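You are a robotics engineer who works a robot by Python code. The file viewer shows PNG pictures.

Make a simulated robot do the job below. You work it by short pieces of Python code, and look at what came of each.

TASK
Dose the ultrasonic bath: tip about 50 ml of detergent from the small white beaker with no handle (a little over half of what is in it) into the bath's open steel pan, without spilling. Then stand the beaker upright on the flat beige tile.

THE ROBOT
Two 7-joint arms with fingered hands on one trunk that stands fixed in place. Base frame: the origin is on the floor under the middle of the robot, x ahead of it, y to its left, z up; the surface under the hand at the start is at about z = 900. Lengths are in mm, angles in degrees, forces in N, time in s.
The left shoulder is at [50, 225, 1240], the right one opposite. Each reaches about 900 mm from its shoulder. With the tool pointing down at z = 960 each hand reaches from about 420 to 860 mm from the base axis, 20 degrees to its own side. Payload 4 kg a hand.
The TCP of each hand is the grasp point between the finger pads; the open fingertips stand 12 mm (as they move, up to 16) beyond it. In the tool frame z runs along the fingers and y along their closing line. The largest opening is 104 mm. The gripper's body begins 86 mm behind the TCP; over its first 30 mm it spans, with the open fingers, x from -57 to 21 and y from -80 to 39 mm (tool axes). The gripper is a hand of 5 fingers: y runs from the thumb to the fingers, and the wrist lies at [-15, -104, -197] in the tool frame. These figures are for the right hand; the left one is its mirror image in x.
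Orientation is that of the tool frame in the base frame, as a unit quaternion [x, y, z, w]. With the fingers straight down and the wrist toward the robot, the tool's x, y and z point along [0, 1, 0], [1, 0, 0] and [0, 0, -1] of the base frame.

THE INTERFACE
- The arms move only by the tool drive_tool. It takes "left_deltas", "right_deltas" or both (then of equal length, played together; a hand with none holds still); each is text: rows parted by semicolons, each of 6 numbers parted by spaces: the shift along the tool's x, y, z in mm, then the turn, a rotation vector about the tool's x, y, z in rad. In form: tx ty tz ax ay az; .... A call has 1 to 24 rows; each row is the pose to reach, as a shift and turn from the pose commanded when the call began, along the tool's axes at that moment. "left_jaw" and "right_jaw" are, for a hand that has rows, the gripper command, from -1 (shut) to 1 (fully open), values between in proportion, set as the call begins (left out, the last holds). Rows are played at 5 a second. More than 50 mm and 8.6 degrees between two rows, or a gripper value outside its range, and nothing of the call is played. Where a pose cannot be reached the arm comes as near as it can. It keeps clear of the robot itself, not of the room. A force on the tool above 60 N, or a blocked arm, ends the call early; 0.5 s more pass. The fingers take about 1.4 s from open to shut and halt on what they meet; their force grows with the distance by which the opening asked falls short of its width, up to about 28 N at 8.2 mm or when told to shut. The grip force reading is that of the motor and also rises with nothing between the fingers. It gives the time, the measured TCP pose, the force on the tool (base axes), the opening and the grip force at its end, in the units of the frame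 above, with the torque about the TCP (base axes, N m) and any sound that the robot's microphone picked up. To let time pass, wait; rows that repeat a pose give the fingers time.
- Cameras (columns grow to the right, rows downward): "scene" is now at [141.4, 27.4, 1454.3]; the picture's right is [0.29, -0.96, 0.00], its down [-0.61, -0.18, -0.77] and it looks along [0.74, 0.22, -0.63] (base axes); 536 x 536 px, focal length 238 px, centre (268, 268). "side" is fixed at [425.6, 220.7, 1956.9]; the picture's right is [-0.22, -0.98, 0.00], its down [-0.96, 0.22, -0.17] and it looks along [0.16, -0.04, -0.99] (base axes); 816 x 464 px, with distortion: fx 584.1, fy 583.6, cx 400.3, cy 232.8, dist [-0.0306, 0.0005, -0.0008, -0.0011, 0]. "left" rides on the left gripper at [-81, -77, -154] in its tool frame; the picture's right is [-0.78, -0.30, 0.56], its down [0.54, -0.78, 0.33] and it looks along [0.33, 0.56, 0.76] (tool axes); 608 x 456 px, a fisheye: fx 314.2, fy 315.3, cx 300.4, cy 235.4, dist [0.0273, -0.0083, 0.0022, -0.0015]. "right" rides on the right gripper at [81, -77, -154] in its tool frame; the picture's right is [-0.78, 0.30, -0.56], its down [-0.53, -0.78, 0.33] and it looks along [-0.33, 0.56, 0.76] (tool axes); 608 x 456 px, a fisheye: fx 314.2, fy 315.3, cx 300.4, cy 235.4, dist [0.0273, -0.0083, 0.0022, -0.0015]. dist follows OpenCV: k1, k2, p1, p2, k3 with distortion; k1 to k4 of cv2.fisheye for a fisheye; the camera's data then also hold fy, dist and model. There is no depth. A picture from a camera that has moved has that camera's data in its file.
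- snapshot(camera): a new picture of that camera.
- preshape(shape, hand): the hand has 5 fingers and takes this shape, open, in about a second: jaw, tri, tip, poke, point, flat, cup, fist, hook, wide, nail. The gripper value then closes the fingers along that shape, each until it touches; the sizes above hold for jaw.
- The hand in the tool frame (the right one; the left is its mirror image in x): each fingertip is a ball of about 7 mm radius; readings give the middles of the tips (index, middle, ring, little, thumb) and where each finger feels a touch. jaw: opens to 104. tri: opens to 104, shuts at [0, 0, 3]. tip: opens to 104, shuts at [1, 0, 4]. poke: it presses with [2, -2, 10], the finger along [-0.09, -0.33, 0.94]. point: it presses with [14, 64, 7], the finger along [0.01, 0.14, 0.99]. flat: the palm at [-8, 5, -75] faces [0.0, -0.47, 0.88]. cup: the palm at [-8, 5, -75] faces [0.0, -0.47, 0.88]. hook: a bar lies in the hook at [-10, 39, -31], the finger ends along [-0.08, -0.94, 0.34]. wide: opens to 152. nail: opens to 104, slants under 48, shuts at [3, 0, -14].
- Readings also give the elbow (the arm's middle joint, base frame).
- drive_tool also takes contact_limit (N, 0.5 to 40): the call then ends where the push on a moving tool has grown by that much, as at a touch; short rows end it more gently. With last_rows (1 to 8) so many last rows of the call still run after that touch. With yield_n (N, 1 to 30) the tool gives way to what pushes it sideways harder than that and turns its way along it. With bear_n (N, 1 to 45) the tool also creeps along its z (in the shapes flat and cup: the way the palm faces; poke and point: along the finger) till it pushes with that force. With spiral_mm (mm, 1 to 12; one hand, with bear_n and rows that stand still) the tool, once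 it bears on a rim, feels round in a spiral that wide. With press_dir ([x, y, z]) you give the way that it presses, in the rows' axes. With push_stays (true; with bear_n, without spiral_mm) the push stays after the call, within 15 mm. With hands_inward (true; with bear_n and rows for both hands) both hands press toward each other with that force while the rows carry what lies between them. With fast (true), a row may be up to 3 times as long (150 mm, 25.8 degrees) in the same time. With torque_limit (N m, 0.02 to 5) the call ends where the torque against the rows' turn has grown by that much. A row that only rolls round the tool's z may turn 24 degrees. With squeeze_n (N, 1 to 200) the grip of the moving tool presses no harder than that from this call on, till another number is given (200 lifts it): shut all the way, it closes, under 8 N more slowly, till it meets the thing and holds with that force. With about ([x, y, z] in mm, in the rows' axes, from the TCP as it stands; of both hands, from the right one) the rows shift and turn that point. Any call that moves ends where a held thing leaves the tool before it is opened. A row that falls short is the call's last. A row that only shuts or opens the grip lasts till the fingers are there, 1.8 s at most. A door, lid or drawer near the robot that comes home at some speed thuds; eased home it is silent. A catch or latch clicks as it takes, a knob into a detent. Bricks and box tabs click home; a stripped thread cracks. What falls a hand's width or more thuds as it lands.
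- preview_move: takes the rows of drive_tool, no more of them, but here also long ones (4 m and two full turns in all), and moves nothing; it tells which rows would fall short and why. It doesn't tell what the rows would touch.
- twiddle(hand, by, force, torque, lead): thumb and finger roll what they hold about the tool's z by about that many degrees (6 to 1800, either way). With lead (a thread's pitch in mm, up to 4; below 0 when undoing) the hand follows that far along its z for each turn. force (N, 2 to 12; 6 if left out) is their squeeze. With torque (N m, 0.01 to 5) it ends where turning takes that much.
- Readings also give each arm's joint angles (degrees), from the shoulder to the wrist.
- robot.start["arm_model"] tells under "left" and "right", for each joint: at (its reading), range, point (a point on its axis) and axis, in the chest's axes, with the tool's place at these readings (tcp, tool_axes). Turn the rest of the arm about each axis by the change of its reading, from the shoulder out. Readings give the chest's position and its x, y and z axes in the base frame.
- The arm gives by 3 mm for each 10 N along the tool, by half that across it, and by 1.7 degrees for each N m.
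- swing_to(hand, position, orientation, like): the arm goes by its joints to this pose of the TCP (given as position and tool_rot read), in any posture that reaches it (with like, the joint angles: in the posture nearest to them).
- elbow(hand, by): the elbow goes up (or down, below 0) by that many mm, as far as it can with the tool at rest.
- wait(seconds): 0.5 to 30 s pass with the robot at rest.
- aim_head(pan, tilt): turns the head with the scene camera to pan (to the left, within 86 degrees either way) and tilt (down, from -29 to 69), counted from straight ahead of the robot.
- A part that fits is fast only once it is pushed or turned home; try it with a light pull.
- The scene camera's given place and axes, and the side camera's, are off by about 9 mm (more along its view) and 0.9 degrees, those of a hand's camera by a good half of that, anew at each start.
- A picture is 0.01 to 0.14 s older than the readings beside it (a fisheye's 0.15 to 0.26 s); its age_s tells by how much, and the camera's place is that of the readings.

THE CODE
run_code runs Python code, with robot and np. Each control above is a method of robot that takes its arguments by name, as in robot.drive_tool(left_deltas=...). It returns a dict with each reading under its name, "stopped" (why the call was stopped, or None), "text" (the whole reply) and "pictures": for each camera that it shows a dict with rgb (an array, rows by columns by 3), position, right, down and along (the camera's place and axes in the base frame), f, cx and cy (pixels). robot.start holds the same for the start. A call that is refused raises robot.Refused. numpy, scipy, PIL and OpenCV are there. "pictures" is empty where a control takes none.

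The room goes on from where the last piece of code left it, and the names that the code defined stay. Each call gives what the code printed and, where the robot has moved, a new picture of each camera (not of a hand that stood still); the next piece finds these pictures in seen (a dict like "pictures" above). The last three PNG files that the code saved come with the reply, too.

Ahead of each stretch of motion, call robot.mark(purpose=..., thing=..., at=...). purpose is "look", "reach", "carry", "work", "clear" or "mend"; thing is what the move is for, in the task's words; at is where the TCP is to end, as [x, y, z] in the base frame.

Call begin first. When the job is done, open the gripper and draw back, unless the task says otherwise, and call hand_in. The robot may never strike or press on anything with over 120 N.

Request:
begin()

```text
The code runs in /workdir/runs/start0.
clock: 0.0
left_position: [375.9, 404.7, 1263.7]
left_tool_rot: [0.574, 0.819, 0.0, 0.0]
left_force: [-0.3, 0.2, 0.2]
left_torque: [0.01, 0.0, 0.01]
left_finger_gap: 103.4
left_gripper_force: 0.0
left_shape: jaw
left_fingertips: [[-6.6, 57.6, 3.0], [10.5, 59.8, 4.0], [28.0, 60.2, 0.3], [43.2, 56.9, -18.3], [-0.1, -58.5, 2.5]]
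left_joint angles: [25.0, 103.8, 12.5, 124.6, 92.8, -90.9, 53.2]
left_elbow: [28.9, 561.9, 1327.9]
right_position: [490.1, -0.1, 1258.8]
right_tool_rot: [0.576, 0.818, 0.0, 0.0]
right_force: [-0.1, 0.2, 0.6]
right_torque: [0.02, -0.02, 0.0]
right_finger_gap: 103.5
right_gripper_force: 0.0
right_shape: jaw
right_fingertips: [[6.4, 58.7, 2.8], [-11.6, 58.9, 3.7], [-28.3, 58.3, 0.3], [-42.8, 57.6, -19.1], [-0.2, -59.4, 2.2]]
right_joint angles: [103.4, 24.1, -67.9, 105.2, 76.5, -95.5, 59.3]
right_elbow: [367.5, -350.5, 1320.9]
chest position: [-0.3, 0.8, 1240.3]
chest axes: [[1.0, 0.0, 0.0], [0.0, 1.0, 0.0], [0.0, 0.0, 1.0]]
head pan, tilt: [16.7, 39.3]
at 0 s; pictures: scene, right, left, side
```

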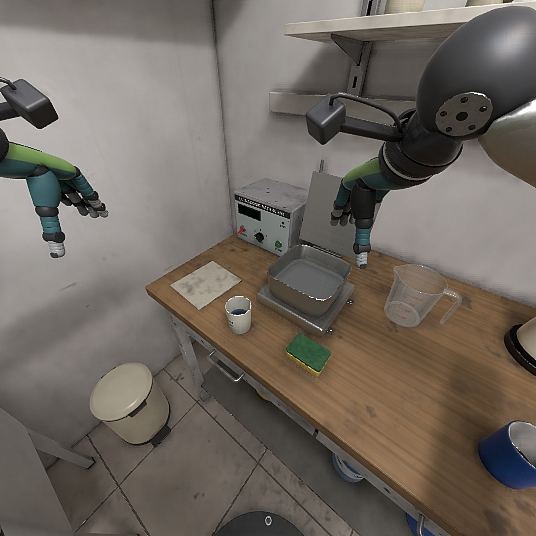

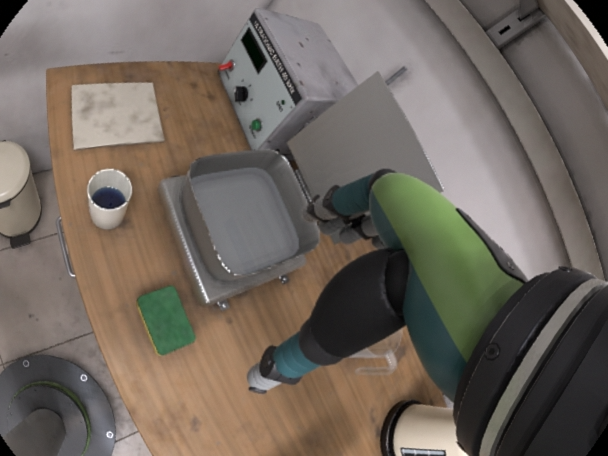

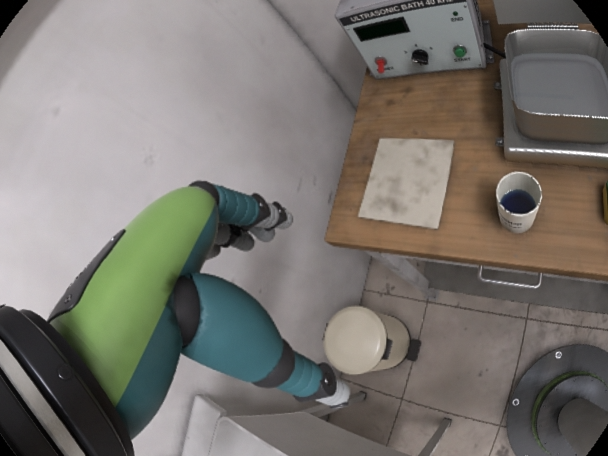

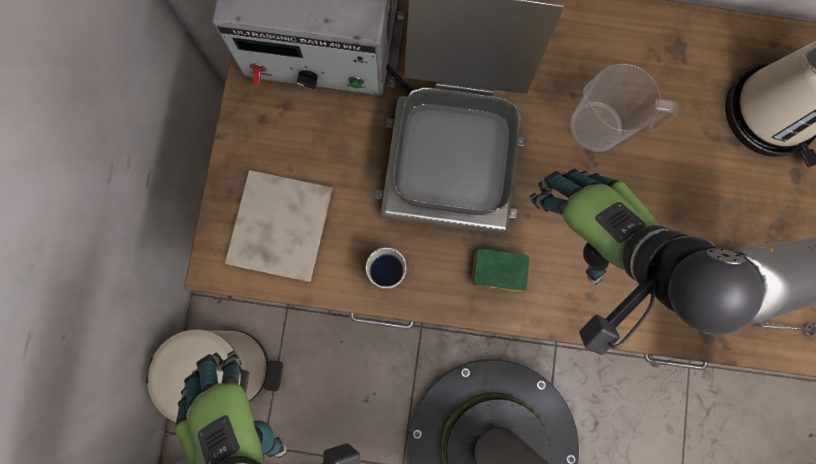

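```python
import numpy as np, cv2, json
from PIL import Image
from scipy.spatial.transform import Rotation as Rot
S=robot.start
print(S.keys())
for k,v in S['pictures'].items():
    print(k,{a:b for a,b in v.items() if a!='rgb'})
print(S['arm_model'])
def crop(p,box,s,name):
    im=Image.fromarray(p['rgb']).crop(box); im=im.resize((im.width*s,im.height*s),Image.BICUBIC); im.save(name)
P0=S['pictures']
crop(P0['side'],(340,70,550,310),5,'a.png')
crop(P0['scene'],(160,220,380,390),5,'b.png')
crop(P0['left'],(440,130,600,260),7,'c.png')
```

```text
dict_keys(['stopped', 'text', 'clock', 'left_position', 'left_tool_rot', 'left_force', 'left_torque', 'left_finger_gap', 'left_gripper_force', 'left_shape', 'left_fingertips', 'left_joint angles', 'left_elbow', 'right_position', 'right_tool_rot', 'right_force', 'right_torque', 'right_finger_gap', 'right_gripper_force', 'right_shape', 'right_fingertips', 'right_joint angles', 'right_elbow', 'chest position', 'chest axes', 'head pan, tilt', 'pictures', 'arm_model'])
scene {'position': array([ 141.4,   27.4, 1454.3]), 'right': array([ 0.2873, -0.9578,  0.    ]), 'down': array([-0.6061, -0.1818, -0.7743]), 'along': array([ 0.7417,  0.2225, -0.6328]), 'f': 237.9, 'cx': 268.0, 'cy': 268.0, 'age_s': 0.109}
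right {'position': array([ 390.9,   49.9, 1413. ]), 'right': array([ 0.5425, -0.6299,  0.5558]), 'down': array([-0.5502, -0.7664, -0.3315]), 'along': array([ 0.6348, -0.1259, -0.7623]), 'f': 314.2, 'cx': 300.4, 'cy': 235.4, 'fy': 315.3, 'dist': array([ 0.0273, -0.0083,  0.0022, -0.0015]), 'model': 'fisheye', 'age_s': 0.25}
left {'position': array([ 331.6,  301.2, 1418.7]), 'right': array([-0.0152, -0.8311, -0.5559]), 'down': array([-0.9124,  0.239 , -0.3324]), 'along': array([ 0.4091,  0.5022, -0.7619]), 'f': 314.2, 'cx': 300.4, 'cy': 235.4, 'fy': 315.3, 'dist': array([ 0.0273, -0.0083,  0.0022, -0.0015]), 'model': 'fisheye', 'age_s': 0.232}
side {'position': array([ 425.6,  220.7, 1956.9]), 'right': array([-0.2215, -0.9752,  0.    ]), 'down': array([-0.9613,  0.2183, -0.1681]), 'along': array([ 0.1639, -0.0372, -0.9858]), 'f': 584.1, 'cx': 400.3, 'cy': 232.8, 'fy': 583.6, 'dist': array([-0.0306,  0.0005, -0.0008, -0.0011,  0.    ]), 'model': 'radial', 'age_s': 0.118}
{'left': {'at': [24.98, 103.79, 12.49, 124.56, 92.81, -90.92, 53.17], 'range': [[-66.0, 170.0], [-23.0, 147.0], [-147.0, 147.0], [2.0, 144.0], [-164.0, 164.0], [-115.0, 115.0], [-172.0, 172.0]], 'point': [[50.0, 155.0, 0.0], [50.0, 225.0, 0.0], [39.4, 327.0, 22.7], [30.7, 563.9, 87.7], [113.4, 516.6, 137.6], [273.3, 383.5, 221.4], [304.5, 394.7, 177.5]], 'axis': [[0.0, -1.0, 0.0], [0.9065, 0.0, 0.4223], [0.1007, -0.9712, -0.2161], [0.5964, 0.2328, -0.7682], [-0.7129, 0.5934, -0.3737], [-0.3976, -0.781, -0.4816], [-0.5661, -0.2043, 0.7986]], 'slides': [False, False, False, False, False, False, False], 'tcp': [376.7, 404.8, 24.2], 'tool_axes': [[-0.3396, 0.9406, -0.0002], [0.9406, 0.3396, 0.0], [0.0, -0.0002, -1.0]]}, 'right': {'at': [103.45, 24.15, -67.91, 105.21, 76.53, -95.46, 59.29], 'range': [[-66.0, 170.0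], [-23.0, 147.0], [-147.0, 147.0], [2.0, 144.0], [-164.0, 164.0], [-115.0, 115.0], [-172.0, 172.0]], 'point': [[50.0, -155.0, 0.0], [50.0, -225.0, 0.0], [143.2, -268.0, 22.3], [366.2, -351.3, 83.4], [388.9, -257.2, 130.2], [397.6, -50.1, 216.0], [428.7, -38.8, 172.1]], 'axis': [[0.0, -1.0, 0.0], [0.2326, 0.0, -0.9726], [0.8875, -0.4091, 0.2122], [-0.3651, -0.3432, 0.8654], [0.0385, 0.9232, 0.3823], [0.8195, -0.2481, 0.5165], [0.5655, 0.2043, -0.7991]], 'slides': [False, False, False, False, False, False, False], 'tcp': [490.5, -0.5, 18.7], 'tool_axes': [[-0.3388, 0.9409, 0.0008], [0.9409, 0.3388, -0.0007], [-0.001, 0.0005, -1.0]]}}
at 0 s; pictures: a.png, b.png, c.png
```

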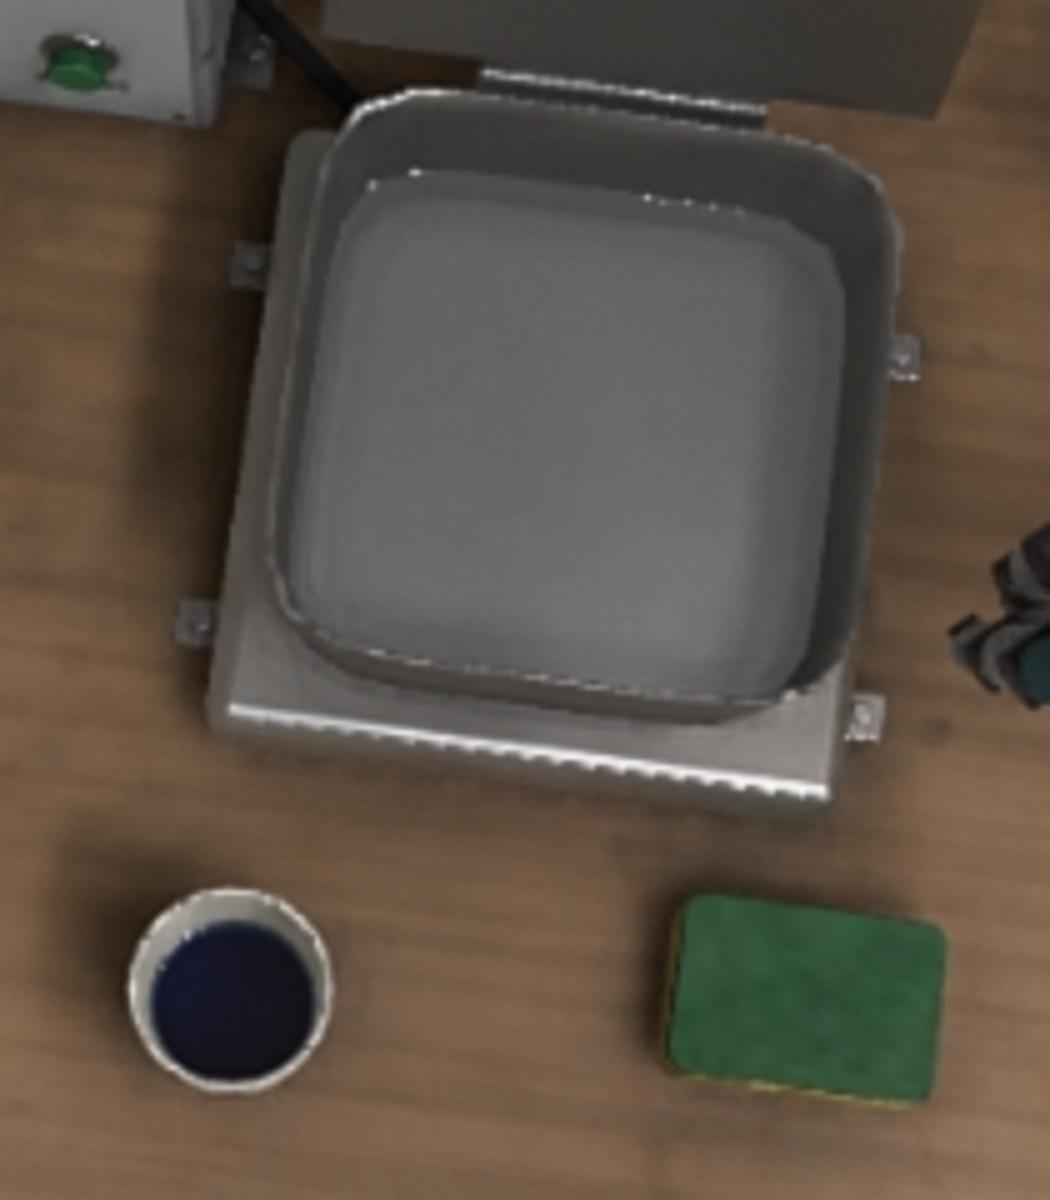

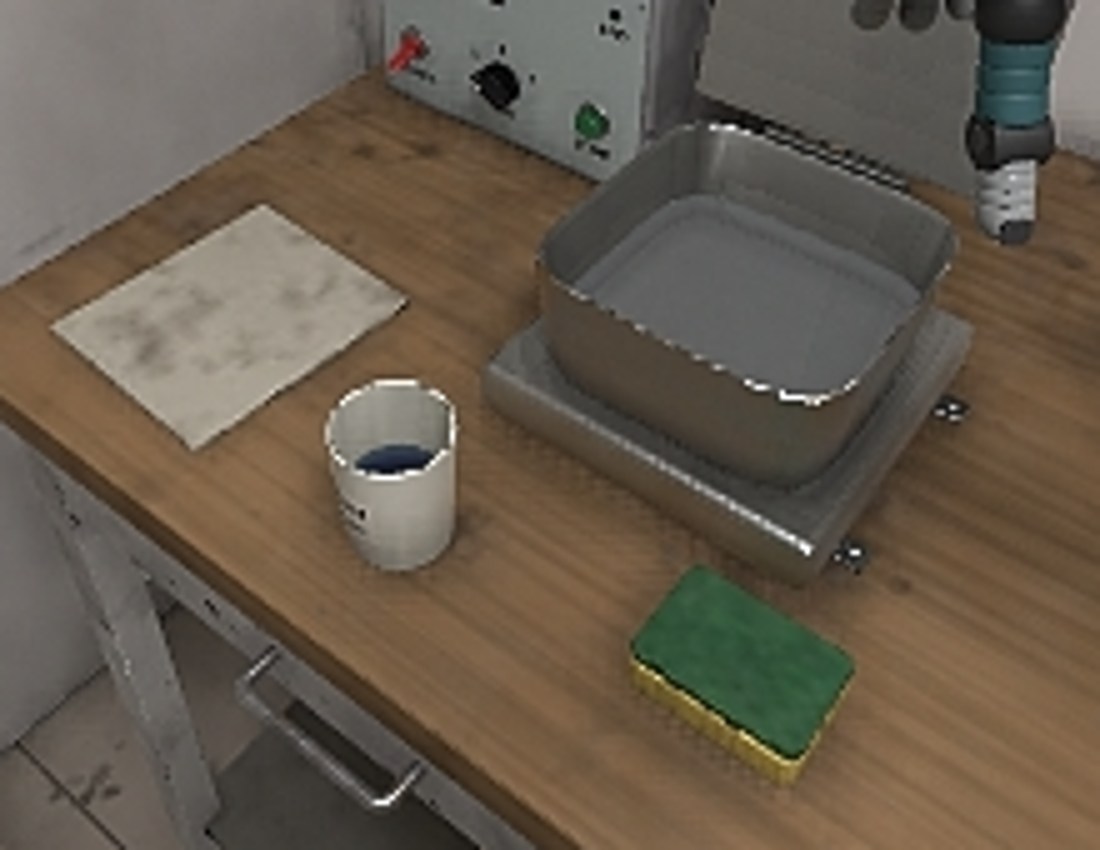

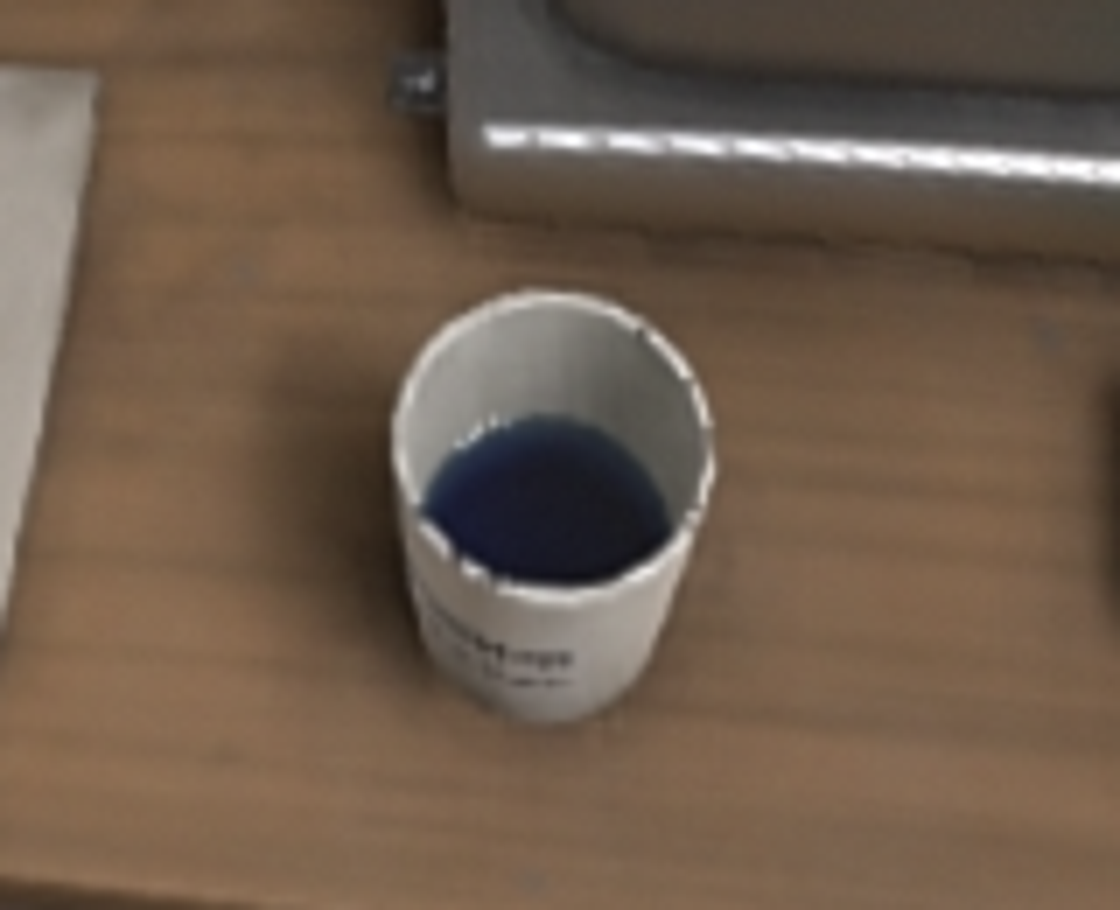

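```python
def camR(c): 
    R=np.array([c['right'],c['down'],c['along']],float).T
    U,_,V=np.linalg.svd(R); return U@V
def ray(c,u,v):
    K=np.array([[c['f'],0,c['cx']],[0,c.get('fy',c['f']),c['cy']],[0,0,1]],float)
    pt=np.array([[[u,v]]],float)
    if c.get('model')=='fisheye': xy=cv2.fisheye.undistortPoints(pt,K,np.array(c['dist'],float)).ravel()
    elif 'dist' in c: xy=cv2.undistortPoints(pt,K,np.array(c['dist'],float)).ravel()
    else: xy=np.array([(u-c['cx'])/c['f'],(v-c['cy'])/c['f']])
    d=camR(c)@np.array([xy[0],xy[1],1]); return d/np.linalg.norm(d)
def proj(c,P):
    P=np.atleast_2d(np.array(P,float)); q=(P-c['position'])@camR(c)
    fy=c.get('fy',c['f'])
    if c.get('model')=='fisheye':
        r=np.hypot(q[:,0],q[:,1]); th=np.arctan2(r,q[:,2]); k=c['dist']
        td=th*(1+k[0]*th**2+k[1]*th**4+k[2]*th**6+k[3]*th**8)
        x=td*q[:,0]/np.maximum(r,1e-9); y=td*q[:,1]/np.maximum(r,1e-9)
    else:
        x=q[:,0]/q[:,2]; y=q[:,1]/q[:,2]
        if 'dist' in c:
            k1,k2,p1,p2,k3=c['dist']; r2=x*x+y*y; f=1+k1*r2+k2*r2*r2+k3*r2**3
            x,y=x*f+2*p1*x*y+p2*(r2+2*x*x), y*f+p1*(r2+2*y*y)+2*p2*x*y
    return np.c_[c['f']*x+c['cx'],fy*y+c['cy']]
def onz(c,u,v,z):
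    d=ray(c,u,v); return c['position']+d*(z-c['position'][2])/d[2]
def tri(obs):
    A=np.zeros((3,3));b=np.zeros(3);rs=[]
    for c,u,v in obs:
        d=ray(c,u,v);M=np.eye(3)-np.outer(d,d);A+=M;b+=M@c['position'];rs.append((M,c['position']))
    p=np.linalg.solve(A,b); return p,[round(float(np.linalg.norm(M@(p-o))),1) for M,o in rs]
np.set_printoptions(precision=1,suppress=True)
sc,sd,L,Rr=P0['scene'],P0['side'],P0['left'],P0['right']
tile={'FL':[(sc,170.3,285.3),(sd,225.5,263.5),(L,359.5,216),(Rr,71.5,85)],
'FR':[(sc,198.5,309.5),(sd,311,281),(L,437.5,228),(Rr,73.5,149)],
'BR':[(sc,241.5,280),(sd,333,187),(L,454,140.5),(Rr,164,141)],
'BL':[(sc,212.3,260.5),(sd,249,171),(L,379,138.5),(Rr,152.5,82)]}
for k,o in tile.items():
    print(k,tri(o),[onz(*x,900) for x in o])
o=[(sc,160+391/5-.5,220+429/5-.5),(sd,340+231/5-.5,70+990/5-.5),(L,440+553/7-.5,130+447/7-.5),(Rr,109,189)]
print('rim',tri(o))
crop(Rr,(60,130,340,320),4,'a.png')
crop(L,(480,10,608,180),6,'b.png')
```

```text
FL (array([610.9, 505.5, 901.1]), [7.0, 5.5, 4.8, 4.1]) [array([607.6, 512.1, 900. ]), array([616.4, 504.1, 900. ]), array([615.1, 502.7, 900. ]), array([606.9, 505.3, 900. ])]
FR (array([544.9, 360.8, 901.5]), [8.1, 6.3, 4.8, 3.5]) [array([539.9, 367.1, 900. ]), array([550.7, 358.1, 900. ]), array([549.5, 358. , 900. ]), array([541.7, 361.4, 900. ])]
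BR (array([708.3, 287.1, 900.5]), [7.4, 5.9, 6.7, 5.5]) [array([701.7, 291.4, 900. ]), array([713.4, 283.7, 900. ]), array([716.3, 284.2, 900. ]), array([702.4, 287.3, 900. ])]
BL (array([774.1, 433.6, 903.2]), [5.6, 4.7, 6.1, 5.6]) [array([773.3, 439.7, 900. ]), array([778.6, 431. , 900. ]), array([785. , 434.9, 900. ]), array([769.5, 433.1, 900. ])]
rim (array([531.1, 222.5, 981.2]), [6.9, 4.8, 5.0, 2.4])
at 0 s; pictures: a.png, b.png
```

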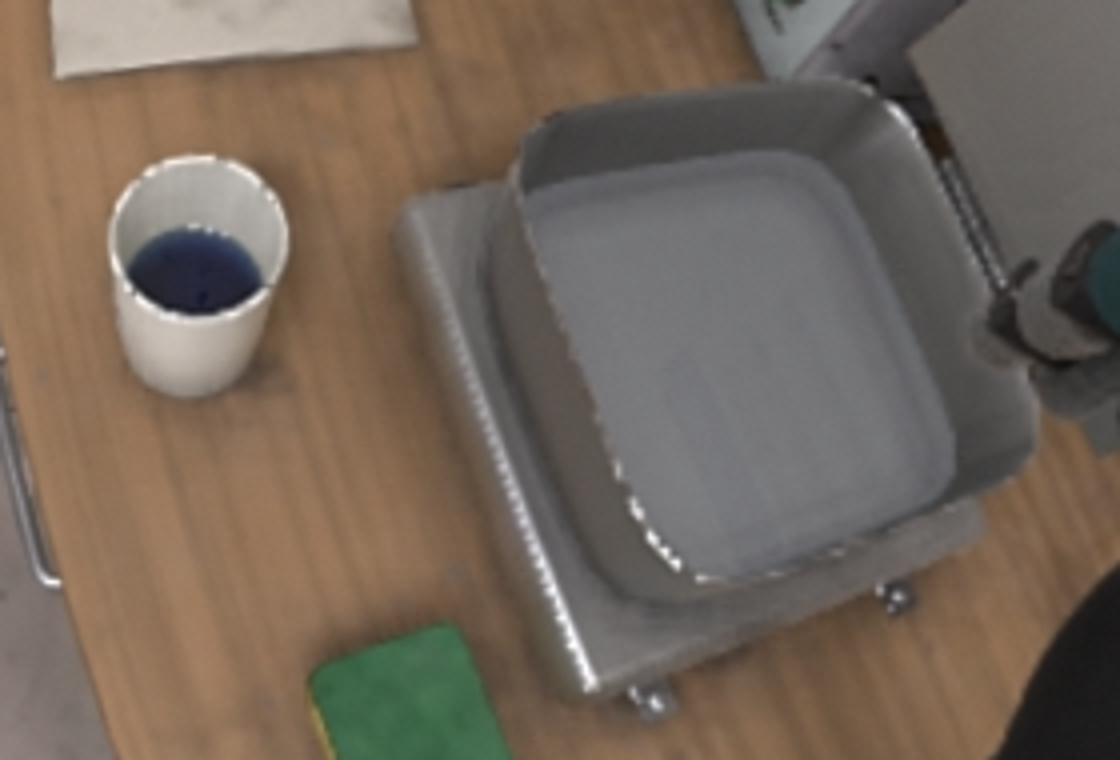

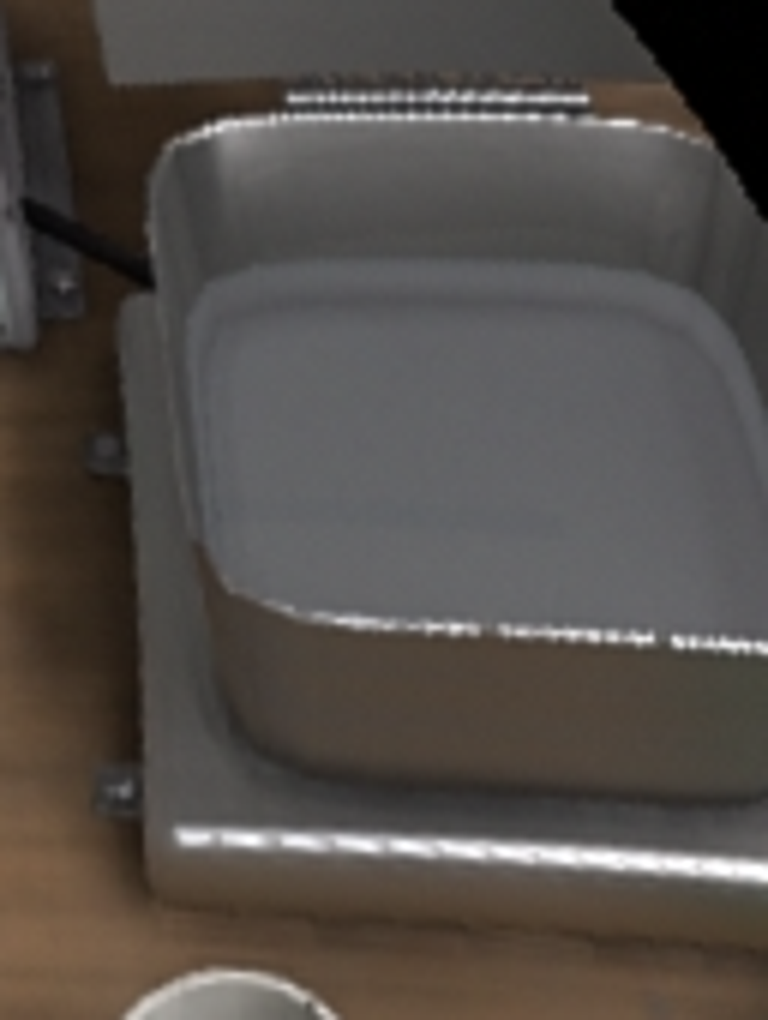

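```python
def avg(cam,n=6):
    ps=[robot.snapshot(camera=cam)['pictures'][cam] for i in range(n)]
    p=dict(ps[-1]); p['rgb']=np.round(np.mean([q['rgb'].astype(float) for q in ps],0)).astype(np.uint8); return p
A0={k:avg(k) for k in ['scene','side','left','right']}
sc,sd,L,Rr=A0['scene'],A0['side'],A0['left'],A0['right']
def cropim(p,box,s):
    im=Image.fromarray(p['rgb']).crop(box); return im.resize((im.width*s,im.height*s),Image.BICUBIC)
boxes={'scene':(203,280,273,350),'side':(351,233,421,303),'left':(484,167,554,237),'right':(74,164,144,234)}
W=Image.new('RGB',(1400,1400))
for i,k in enumerate(boxes): W.paste(cropim(A0[k],boxes[k],10),((i%2)*700,(i//2)*700))
W.save('a.png')
crop(sd,(140,0,816,464),2,'b.png')
crop(Rr,(30,0,420,400),3,'c.png')
```

```text
at 0 s; pictures: a.png, b.png, c.png
```

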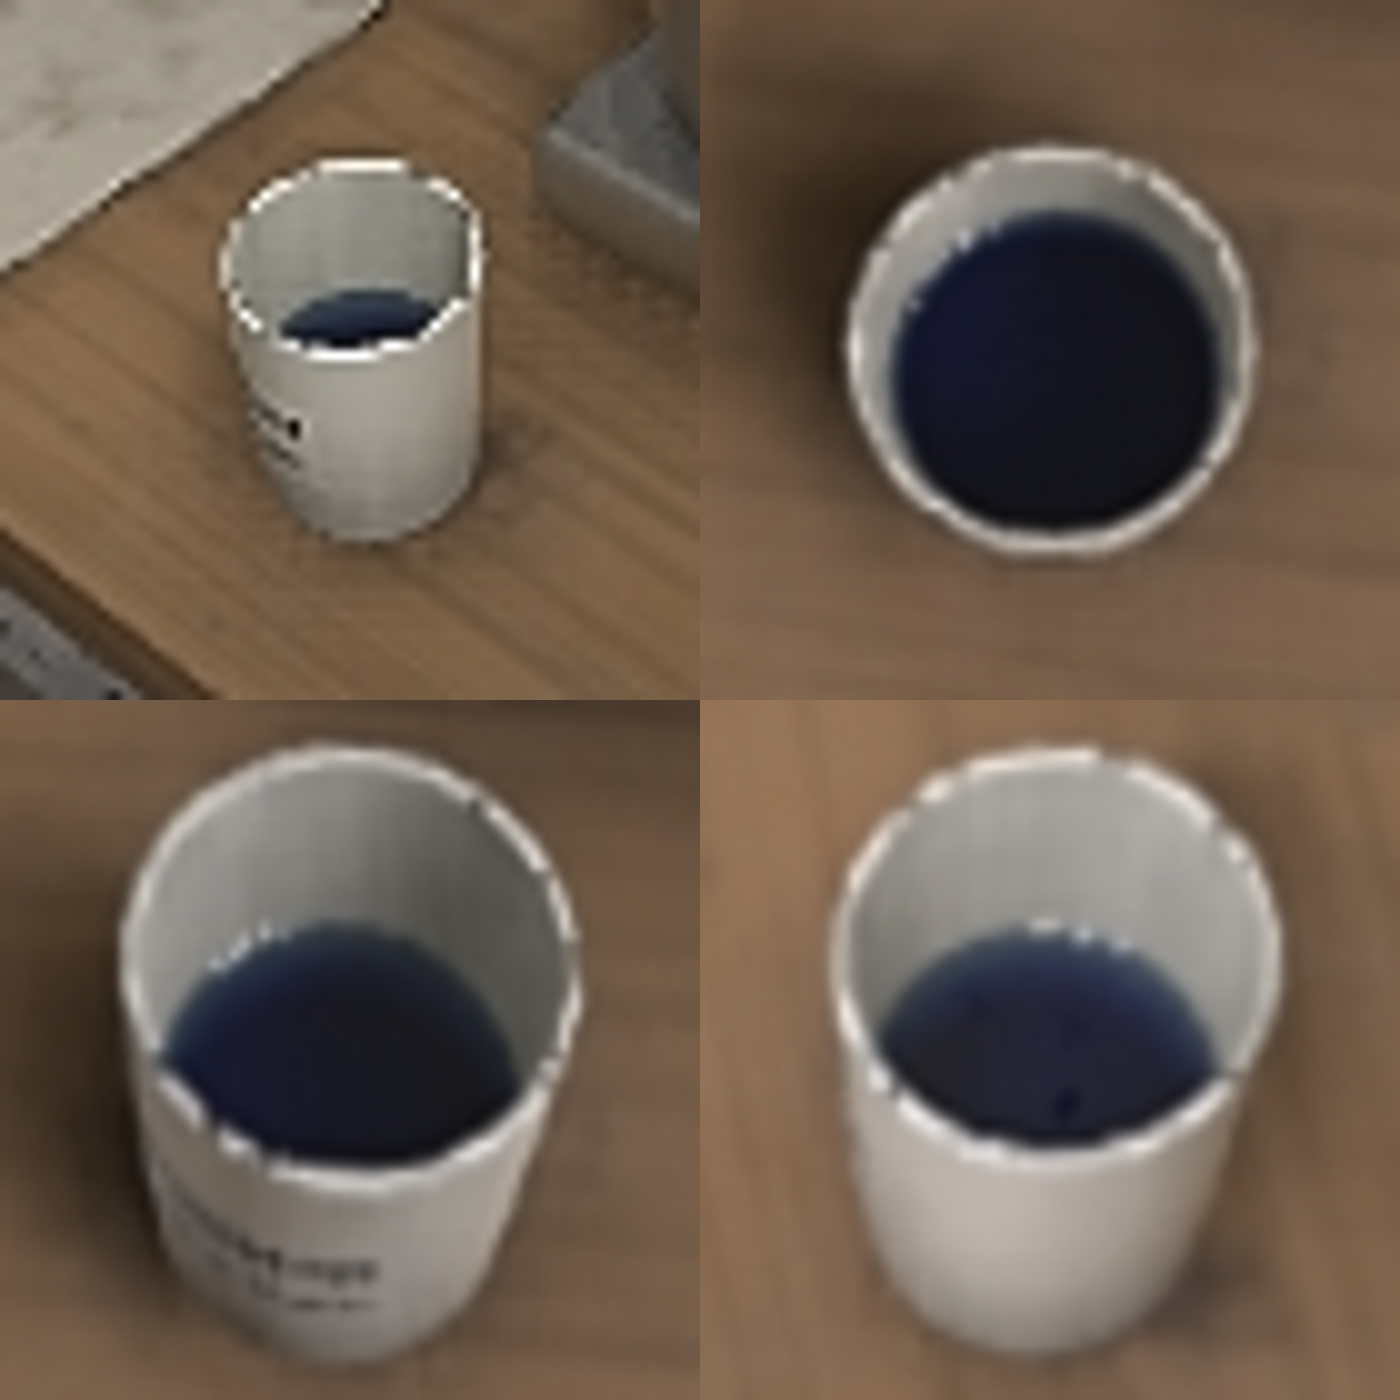

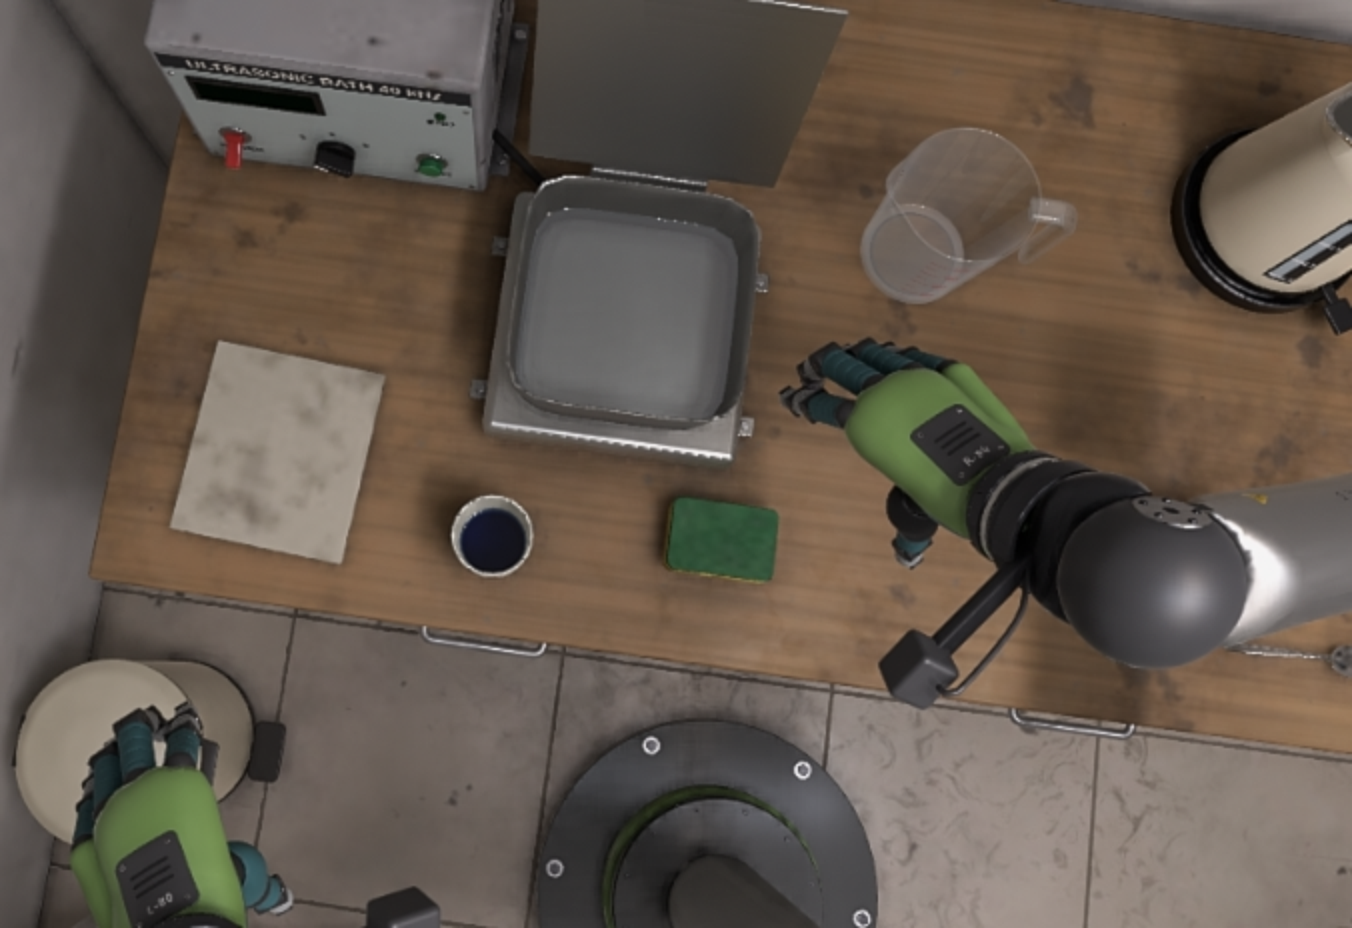

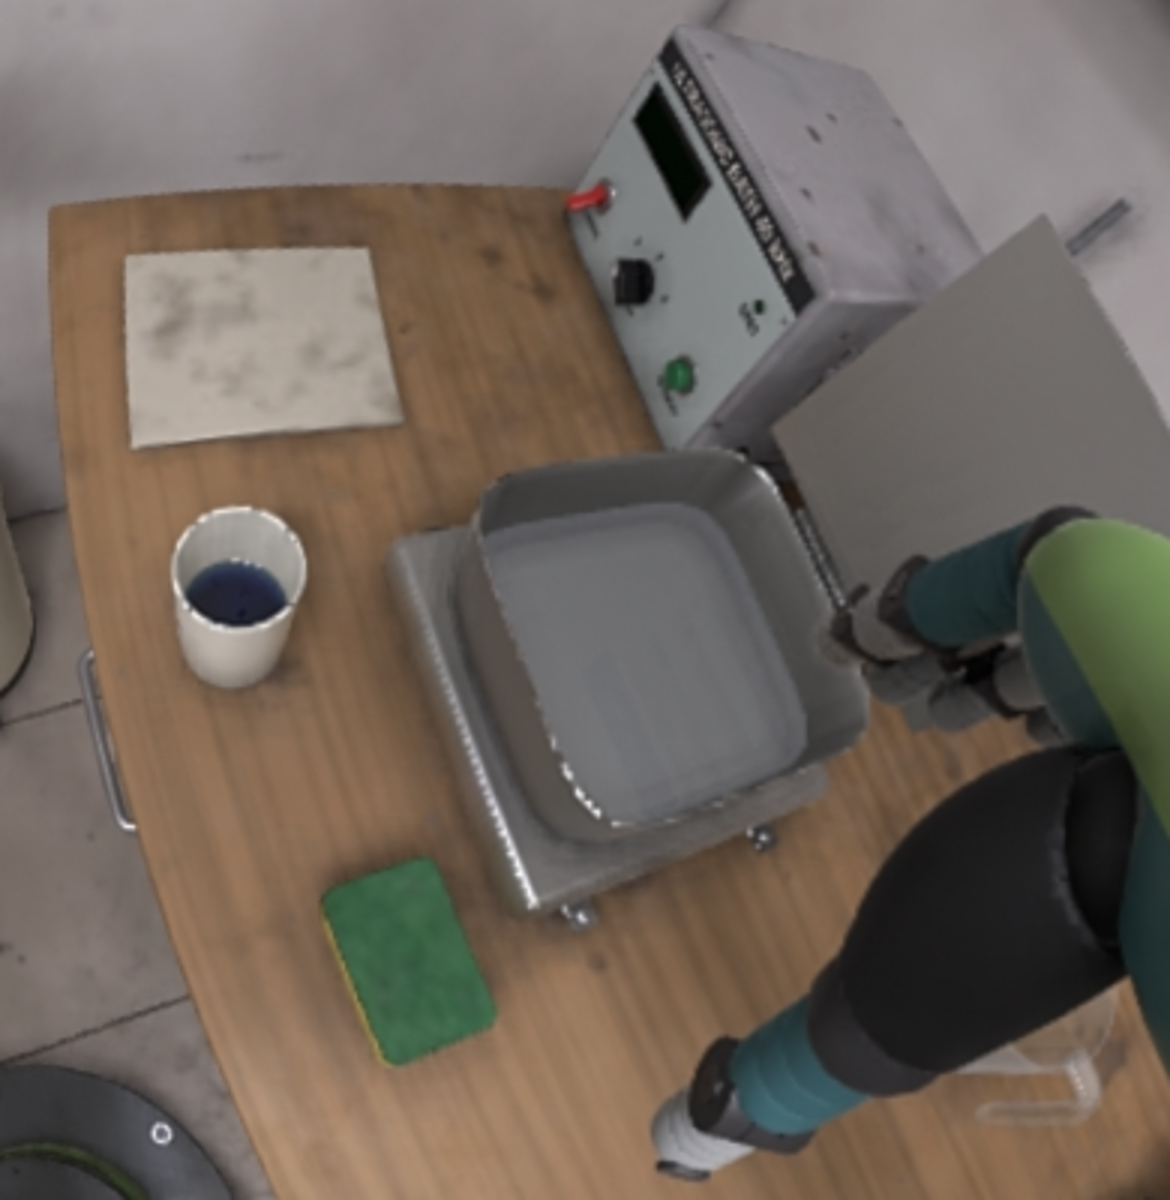

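```python
crop(L,(300,0,608,420),3,'a.png')
crop(sc,(80,150,400,536),3,'b.png')
crop(Rr,(0,230,260,456),4,'c.png')
```

```text
at 0 s; pictures: a.png, b.png, c.png
```

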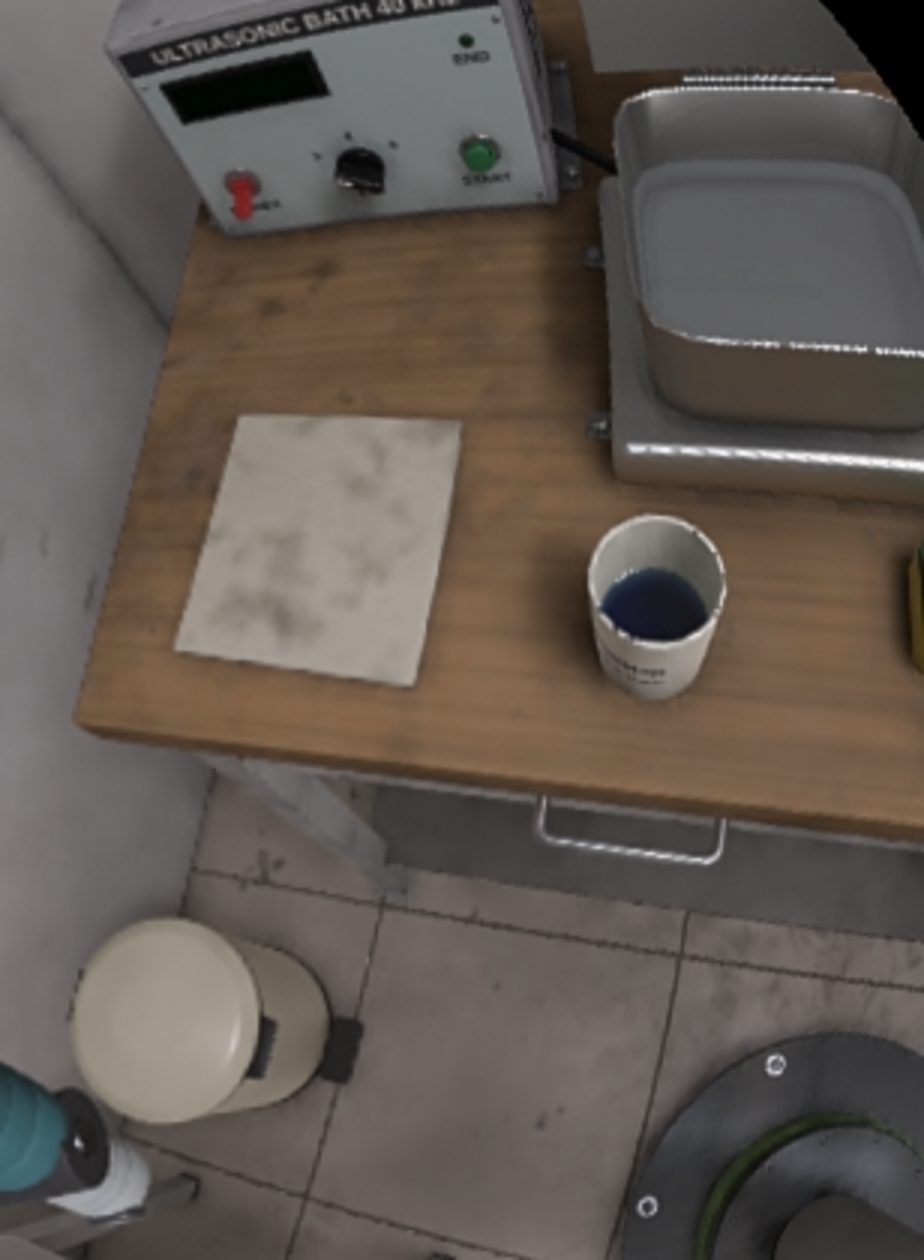

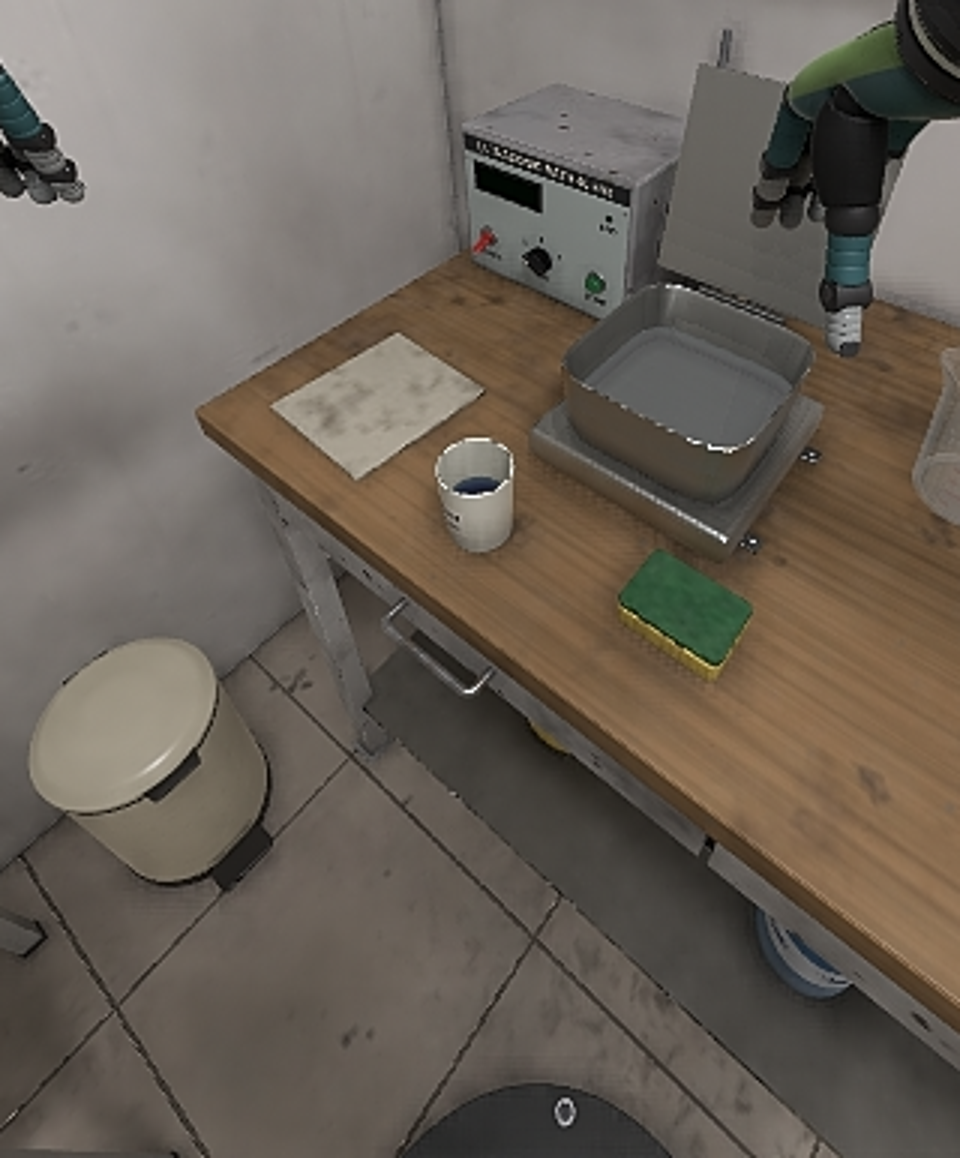

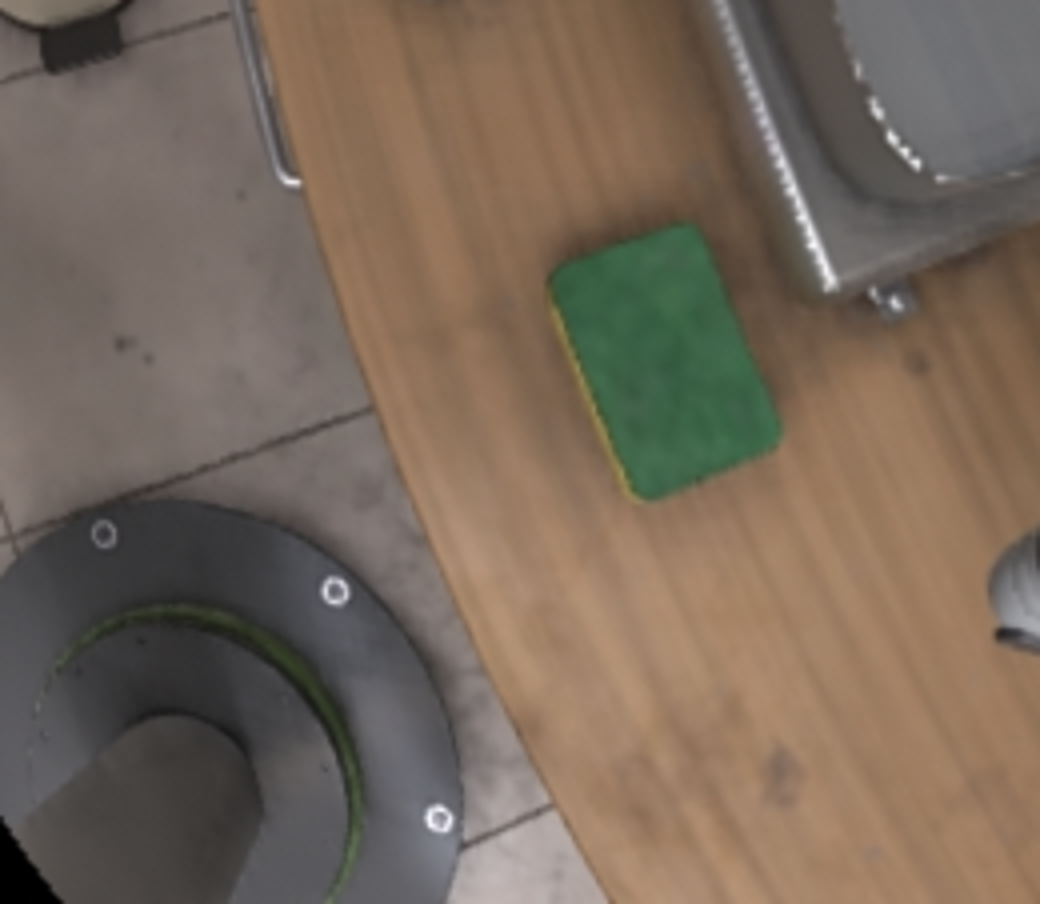

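```python
from scipy.optimize import least_squares
def cv_(x0,y0,s): return lambda X,Y:(x0+X/s-.5,y0+Y/s-.5)
s2=cv_(140,0,2); s5=cv_(340,70,5); r3=cv_(30,0,3); r4=cv_(0,230,4); l3=cv_(300,0,3); c3=cv_(80,150,3); c5=cv_(160,220,5)
F={
'tFL':dict(side=s2(170,527),right=r3(125,256),left=l3(175,651),scene=c5(50,328)),
'tFR':dict(side=s2(341,563),right=r3(132,447),left=l3(414,685),scene=c5(195,449)),
'tBR':dict(side=s2(385,375),right=r3(403,423),left=l3(461,422),scene=c5(409,301)),
'tBL':dict(side=s2(218,341),right=r3(368,247),left=l3(239,416),scene=c5(263,204)),
'corner':dict(side=s2(90,576),right=r3(49,208),left=l3(74,719),scene=c3(196,411)),
'end':dict(side=s2(440,118),right=r3(759,306),left=l3(466,40),scene=c5(615,15)),
'green':dict(side=s5(77,68),right=r3(678,375),left=l3(481,156),scene=c5(591,121)),
'sRF':dict(side=s5(863,717),right=r3(579,915),scene=c5(850,555)),
'sRB':dict(side=s5(903,358),right=r3(762,837),scene=c5(950,408)),
'sLF':dict(side=s5(200,622),left=l3(600,426)),
'sLB':dict(side=s5(253,265),left=l3(594,256)),
'lidBL':dict(side=s2(529,155),right=r3(773,429),left=l3(595,72),scene=c3(658,264)),
'lidTL':dict(right=r3(1044,213),scene=c3(699,63)),
'dispBR':dict(side=s2(325,115),right=r3(686,219),left=l3(330,95),scene=c3(543,214)),
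'knot':dict(side=s2(797,441),right=r4(919,361),scene=c5(902,586)),
'rim':dict(side=(351+352/10-.5,233+350/10-.5),scene=(203+35.2-.5,280+25.9-.5),left=(484+35.1-.5,167+26.8-.5),right=(74+35.6-.5,164+25.3-.5)),
'spot':dict(side=s2(453,802),right=r4(124,344),left=l3(541,1123),scene=c3(346,1041)),
'b1':dict(side=s2(651,745),right=r4(104,533),left=l3(775,1064),scene=c3(565,1111)),
'b2':dict(side=s2(802,770),right=r4(335,591)),
'b3':dict(side=s2(862,918),right=r4(439,818)),
'b0':dict(side=s2(554,868),left=l3(647,1207)),
}
for k,o in F.items(): print(k,*tri([(A0[c],*uv) for c,uv in o.items()]))
```

```text
tFL [611.8 508.7 899.7] [6.6, 4.8, 4.1, 7.7]
tFR [545.4 361.5 901.5] [5.8, 3.5, 5.2, 7.7]
tBR [708.9 288.4 900.9] [5.5, 5.8, 7.0, 7.1]
tBL [774.9 434.2 903.3] [5.7, 6.6, 6.2, 6.1]
corner [584.9 589.1 894.4] [6.1, 6.2, 4.3, 7.0]
end [ 871.8  190.8 1055.7] [4.6, 7.6, 9.2, 5.5]
green [872.6 205.  962.7] [4.9, 8.1, 8.5, 5.1]
sRF [592.7 -26.8 882.1] [6.6, 2.1, 4.5]
sRB [726.2 -77.4 883.2] [6.3, 2.5, 3.8]
sLF [680.1 201.9 904.6] [0.4, 0.4]
sLB [808.3 153.5 912.7] [0.1, 0.1]
lidBL [ 836.1  123.  1028.2] [4.2, 6.4, 8.9, 6.2]
lidTL [ 832.2  107.4 1246.1] [2.1, 2.1]
dispBR [ 910.3  285.1 1027.8] [4.9, 7.3, 8.5, 5.2]
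knot [568.2 -56.1 904.8] [14.5, 9.3, 8.7]
rim [531.1 222.5 981.2] [4.8, 7.1, 5.1, 2.3]
spot [229.6 373.2  12.1] [8.4, 11.9, 17.6, 18.7]
b1 [251.8 109.6 588. ] [54.4, 65.7, 49.1, 81.5]
b2 [ 339.1   50.8 1155.7] [22.9, 22.9]
b3 [ 485.1  208.2 2086. ] [48.9, 48.9]
b0 [144.2 238.6 261.5] [1.8, 1.8]
at 0 s; pictures: none, as the robot has not moved
```

```python
for k in ['b0','b1','b2','b3','knot']:
    print(k,{c:onz(A0[c],*uv,30 if k[0]=='b' else 900) for c,uv in F[k].items()})
```

```text
b0 {'side': array([103.7, 240.9,  30. ]), 'left': array([108.9, 226.3,  30. ])}
b1 {'side': array([255.3,  45.3,  30. ]), 'right': array([ 83. , 235.2,  30. ]), 'left': array([264.2,  31.2,  30. ]), 'scene': array([239.3,  57.5,  30. ])}
b2 {'side': array([ 162.3, -182.6,   30. ]), 'right': array([235.6,  40.3,  30. ])}
b3 {'side': array([ -81. , -217.1,   30. ]), 'right': array([ 144.2, -189.9,   30. ])}
knot {'side': array([568.4, -72.5, 900. ]), 'right': array([575.3, -49.4, 900. ]), 'scene': array([564.4, -49.9, 900. ])}
at 0 s; pictures: none, as the robot has not moved
```

```python
F['b0']=dict(side=s2(554,868),left=l3(647,1207),right=r4(104,533))
F['b1']=dict(side=s2(651,745),right=r4(335,591),left=l3(775,1064),scene=c3(565,1111))
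F['b2']=dict(side=s2(802,770),right=r4(439,818))
F['b3']=dict(side=s2(862,918))
F.pop('knot',None)
names=[k for k in F if not (k[0]=='b' and len(k)==2)]
cams=['scene','side','left','right']
def adj(c,d):
    c=dict(c); R=camR(c)@Rot.from_rotvec(np.radians(d[3:])).as_matrix()
    c['position']=c['position']+camR(c)@d[:3]; c['right'],c['down'],c['along']=R.T; return c
X0=np.array([tri([(A0[c],*uv) for c,uv in F[k].items()])[0] for k in names])
def res(x):
    D=x[:24].reshape(4,6); B=x[24:27]; X=x[27:].reshape(-1,3); C={c:adj(A0[c],D[i]) for i,c in enumerate(cams)}; r=[]
    pts=dict(zip(names,X))
    for j in range(4):
        a=np.radians(B[2]-60*j); pts['b%d'%j]=np.array([B[0]*np.cos(a),B[0]*np.sin(a),B[1]])
    for k,o in F.items():
        for c,uv in o.items(): r+=list((proj(C[c],pts[k])[0]-uv)/0.5)
    for i,c in enumerate(cams):
        s=1 if i<2 else .55
        r+=list(D[i,:3]/(np.array([4.5,4.5,7])*s))+list(D[i,3:]/(.52*s))
    tz=[pts[k][2] for k in ['tFL','tFR','tBR','tBL']]; r+=list((np.array(tz)-np.mean(tz))/.3)
    r.append(pts['spot'][2]/1)
    return np.array(r)
sol=least_squares(res,np.r_[np.zeros(24),250,30,70,X0.ravel()],loss='soft_l1')
np.set_printoptions(precision=2,suppress=True)
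D=sol.x[:24].reshape(4,6);print(D,sol.x[24:27],np.sqrt(np.mean(sol.fun**2)))
PT=dict(zip(names,sol.x[27:].reshape(-1,3)))
for k,v in PT.items(): print(k,v)
DD=dict(zip(cams,D)); C0={c:adj(A0[c],DD[c]) for c in cams}
cov=np.linalg.inv(sol.jac.T@sol.jac); i=27+3*names.index('rim'); print(np.sqrt(np.diag(cov))[i:i+3])
```

```text
[[ 1.59 -4.26  0.99 -0.22  0.19 -0.96]
 [-6.05  4.31  1.18 -0.3   0.47 -0.61]
 [ 0.87 -0.67  2.61 -0.86  0.24  0.5 ]
 [ 1.44  6.76 -5.4   0.37  0.22 -0.05]] [244.71  50.26  68.45] 0.6161323410110331
tFL [602.59 502.9  903.35]
tFR [538.5  357.83 903.38]
tBR [700.78 285.78 903.36]
tBL [766.01 431.12 903.42]
corner [575.72 582.84 896.95]
end [ 864.31  190.87 1055.98]
green [865.12 204.4  962.53]
sRF [583.33 -27.63 901.9 ]
sRB [713.82 -76.01 903.34]
sLF [670.8  202.45 898.62]
sLB [801.02 154.21 901.93]
lidBL [ 829.62  122.87 1028.61]
lidTL [ 861.66  110.26 1239.59]
dispBR [ 900.7   284.45 1028.77]
rim [525.53 220.17 982.69]
spot [219.03 365.57  -0.05]
[2.83 2.42 5.33]
at 0 s; pictures: none, as the robot has not moved
```

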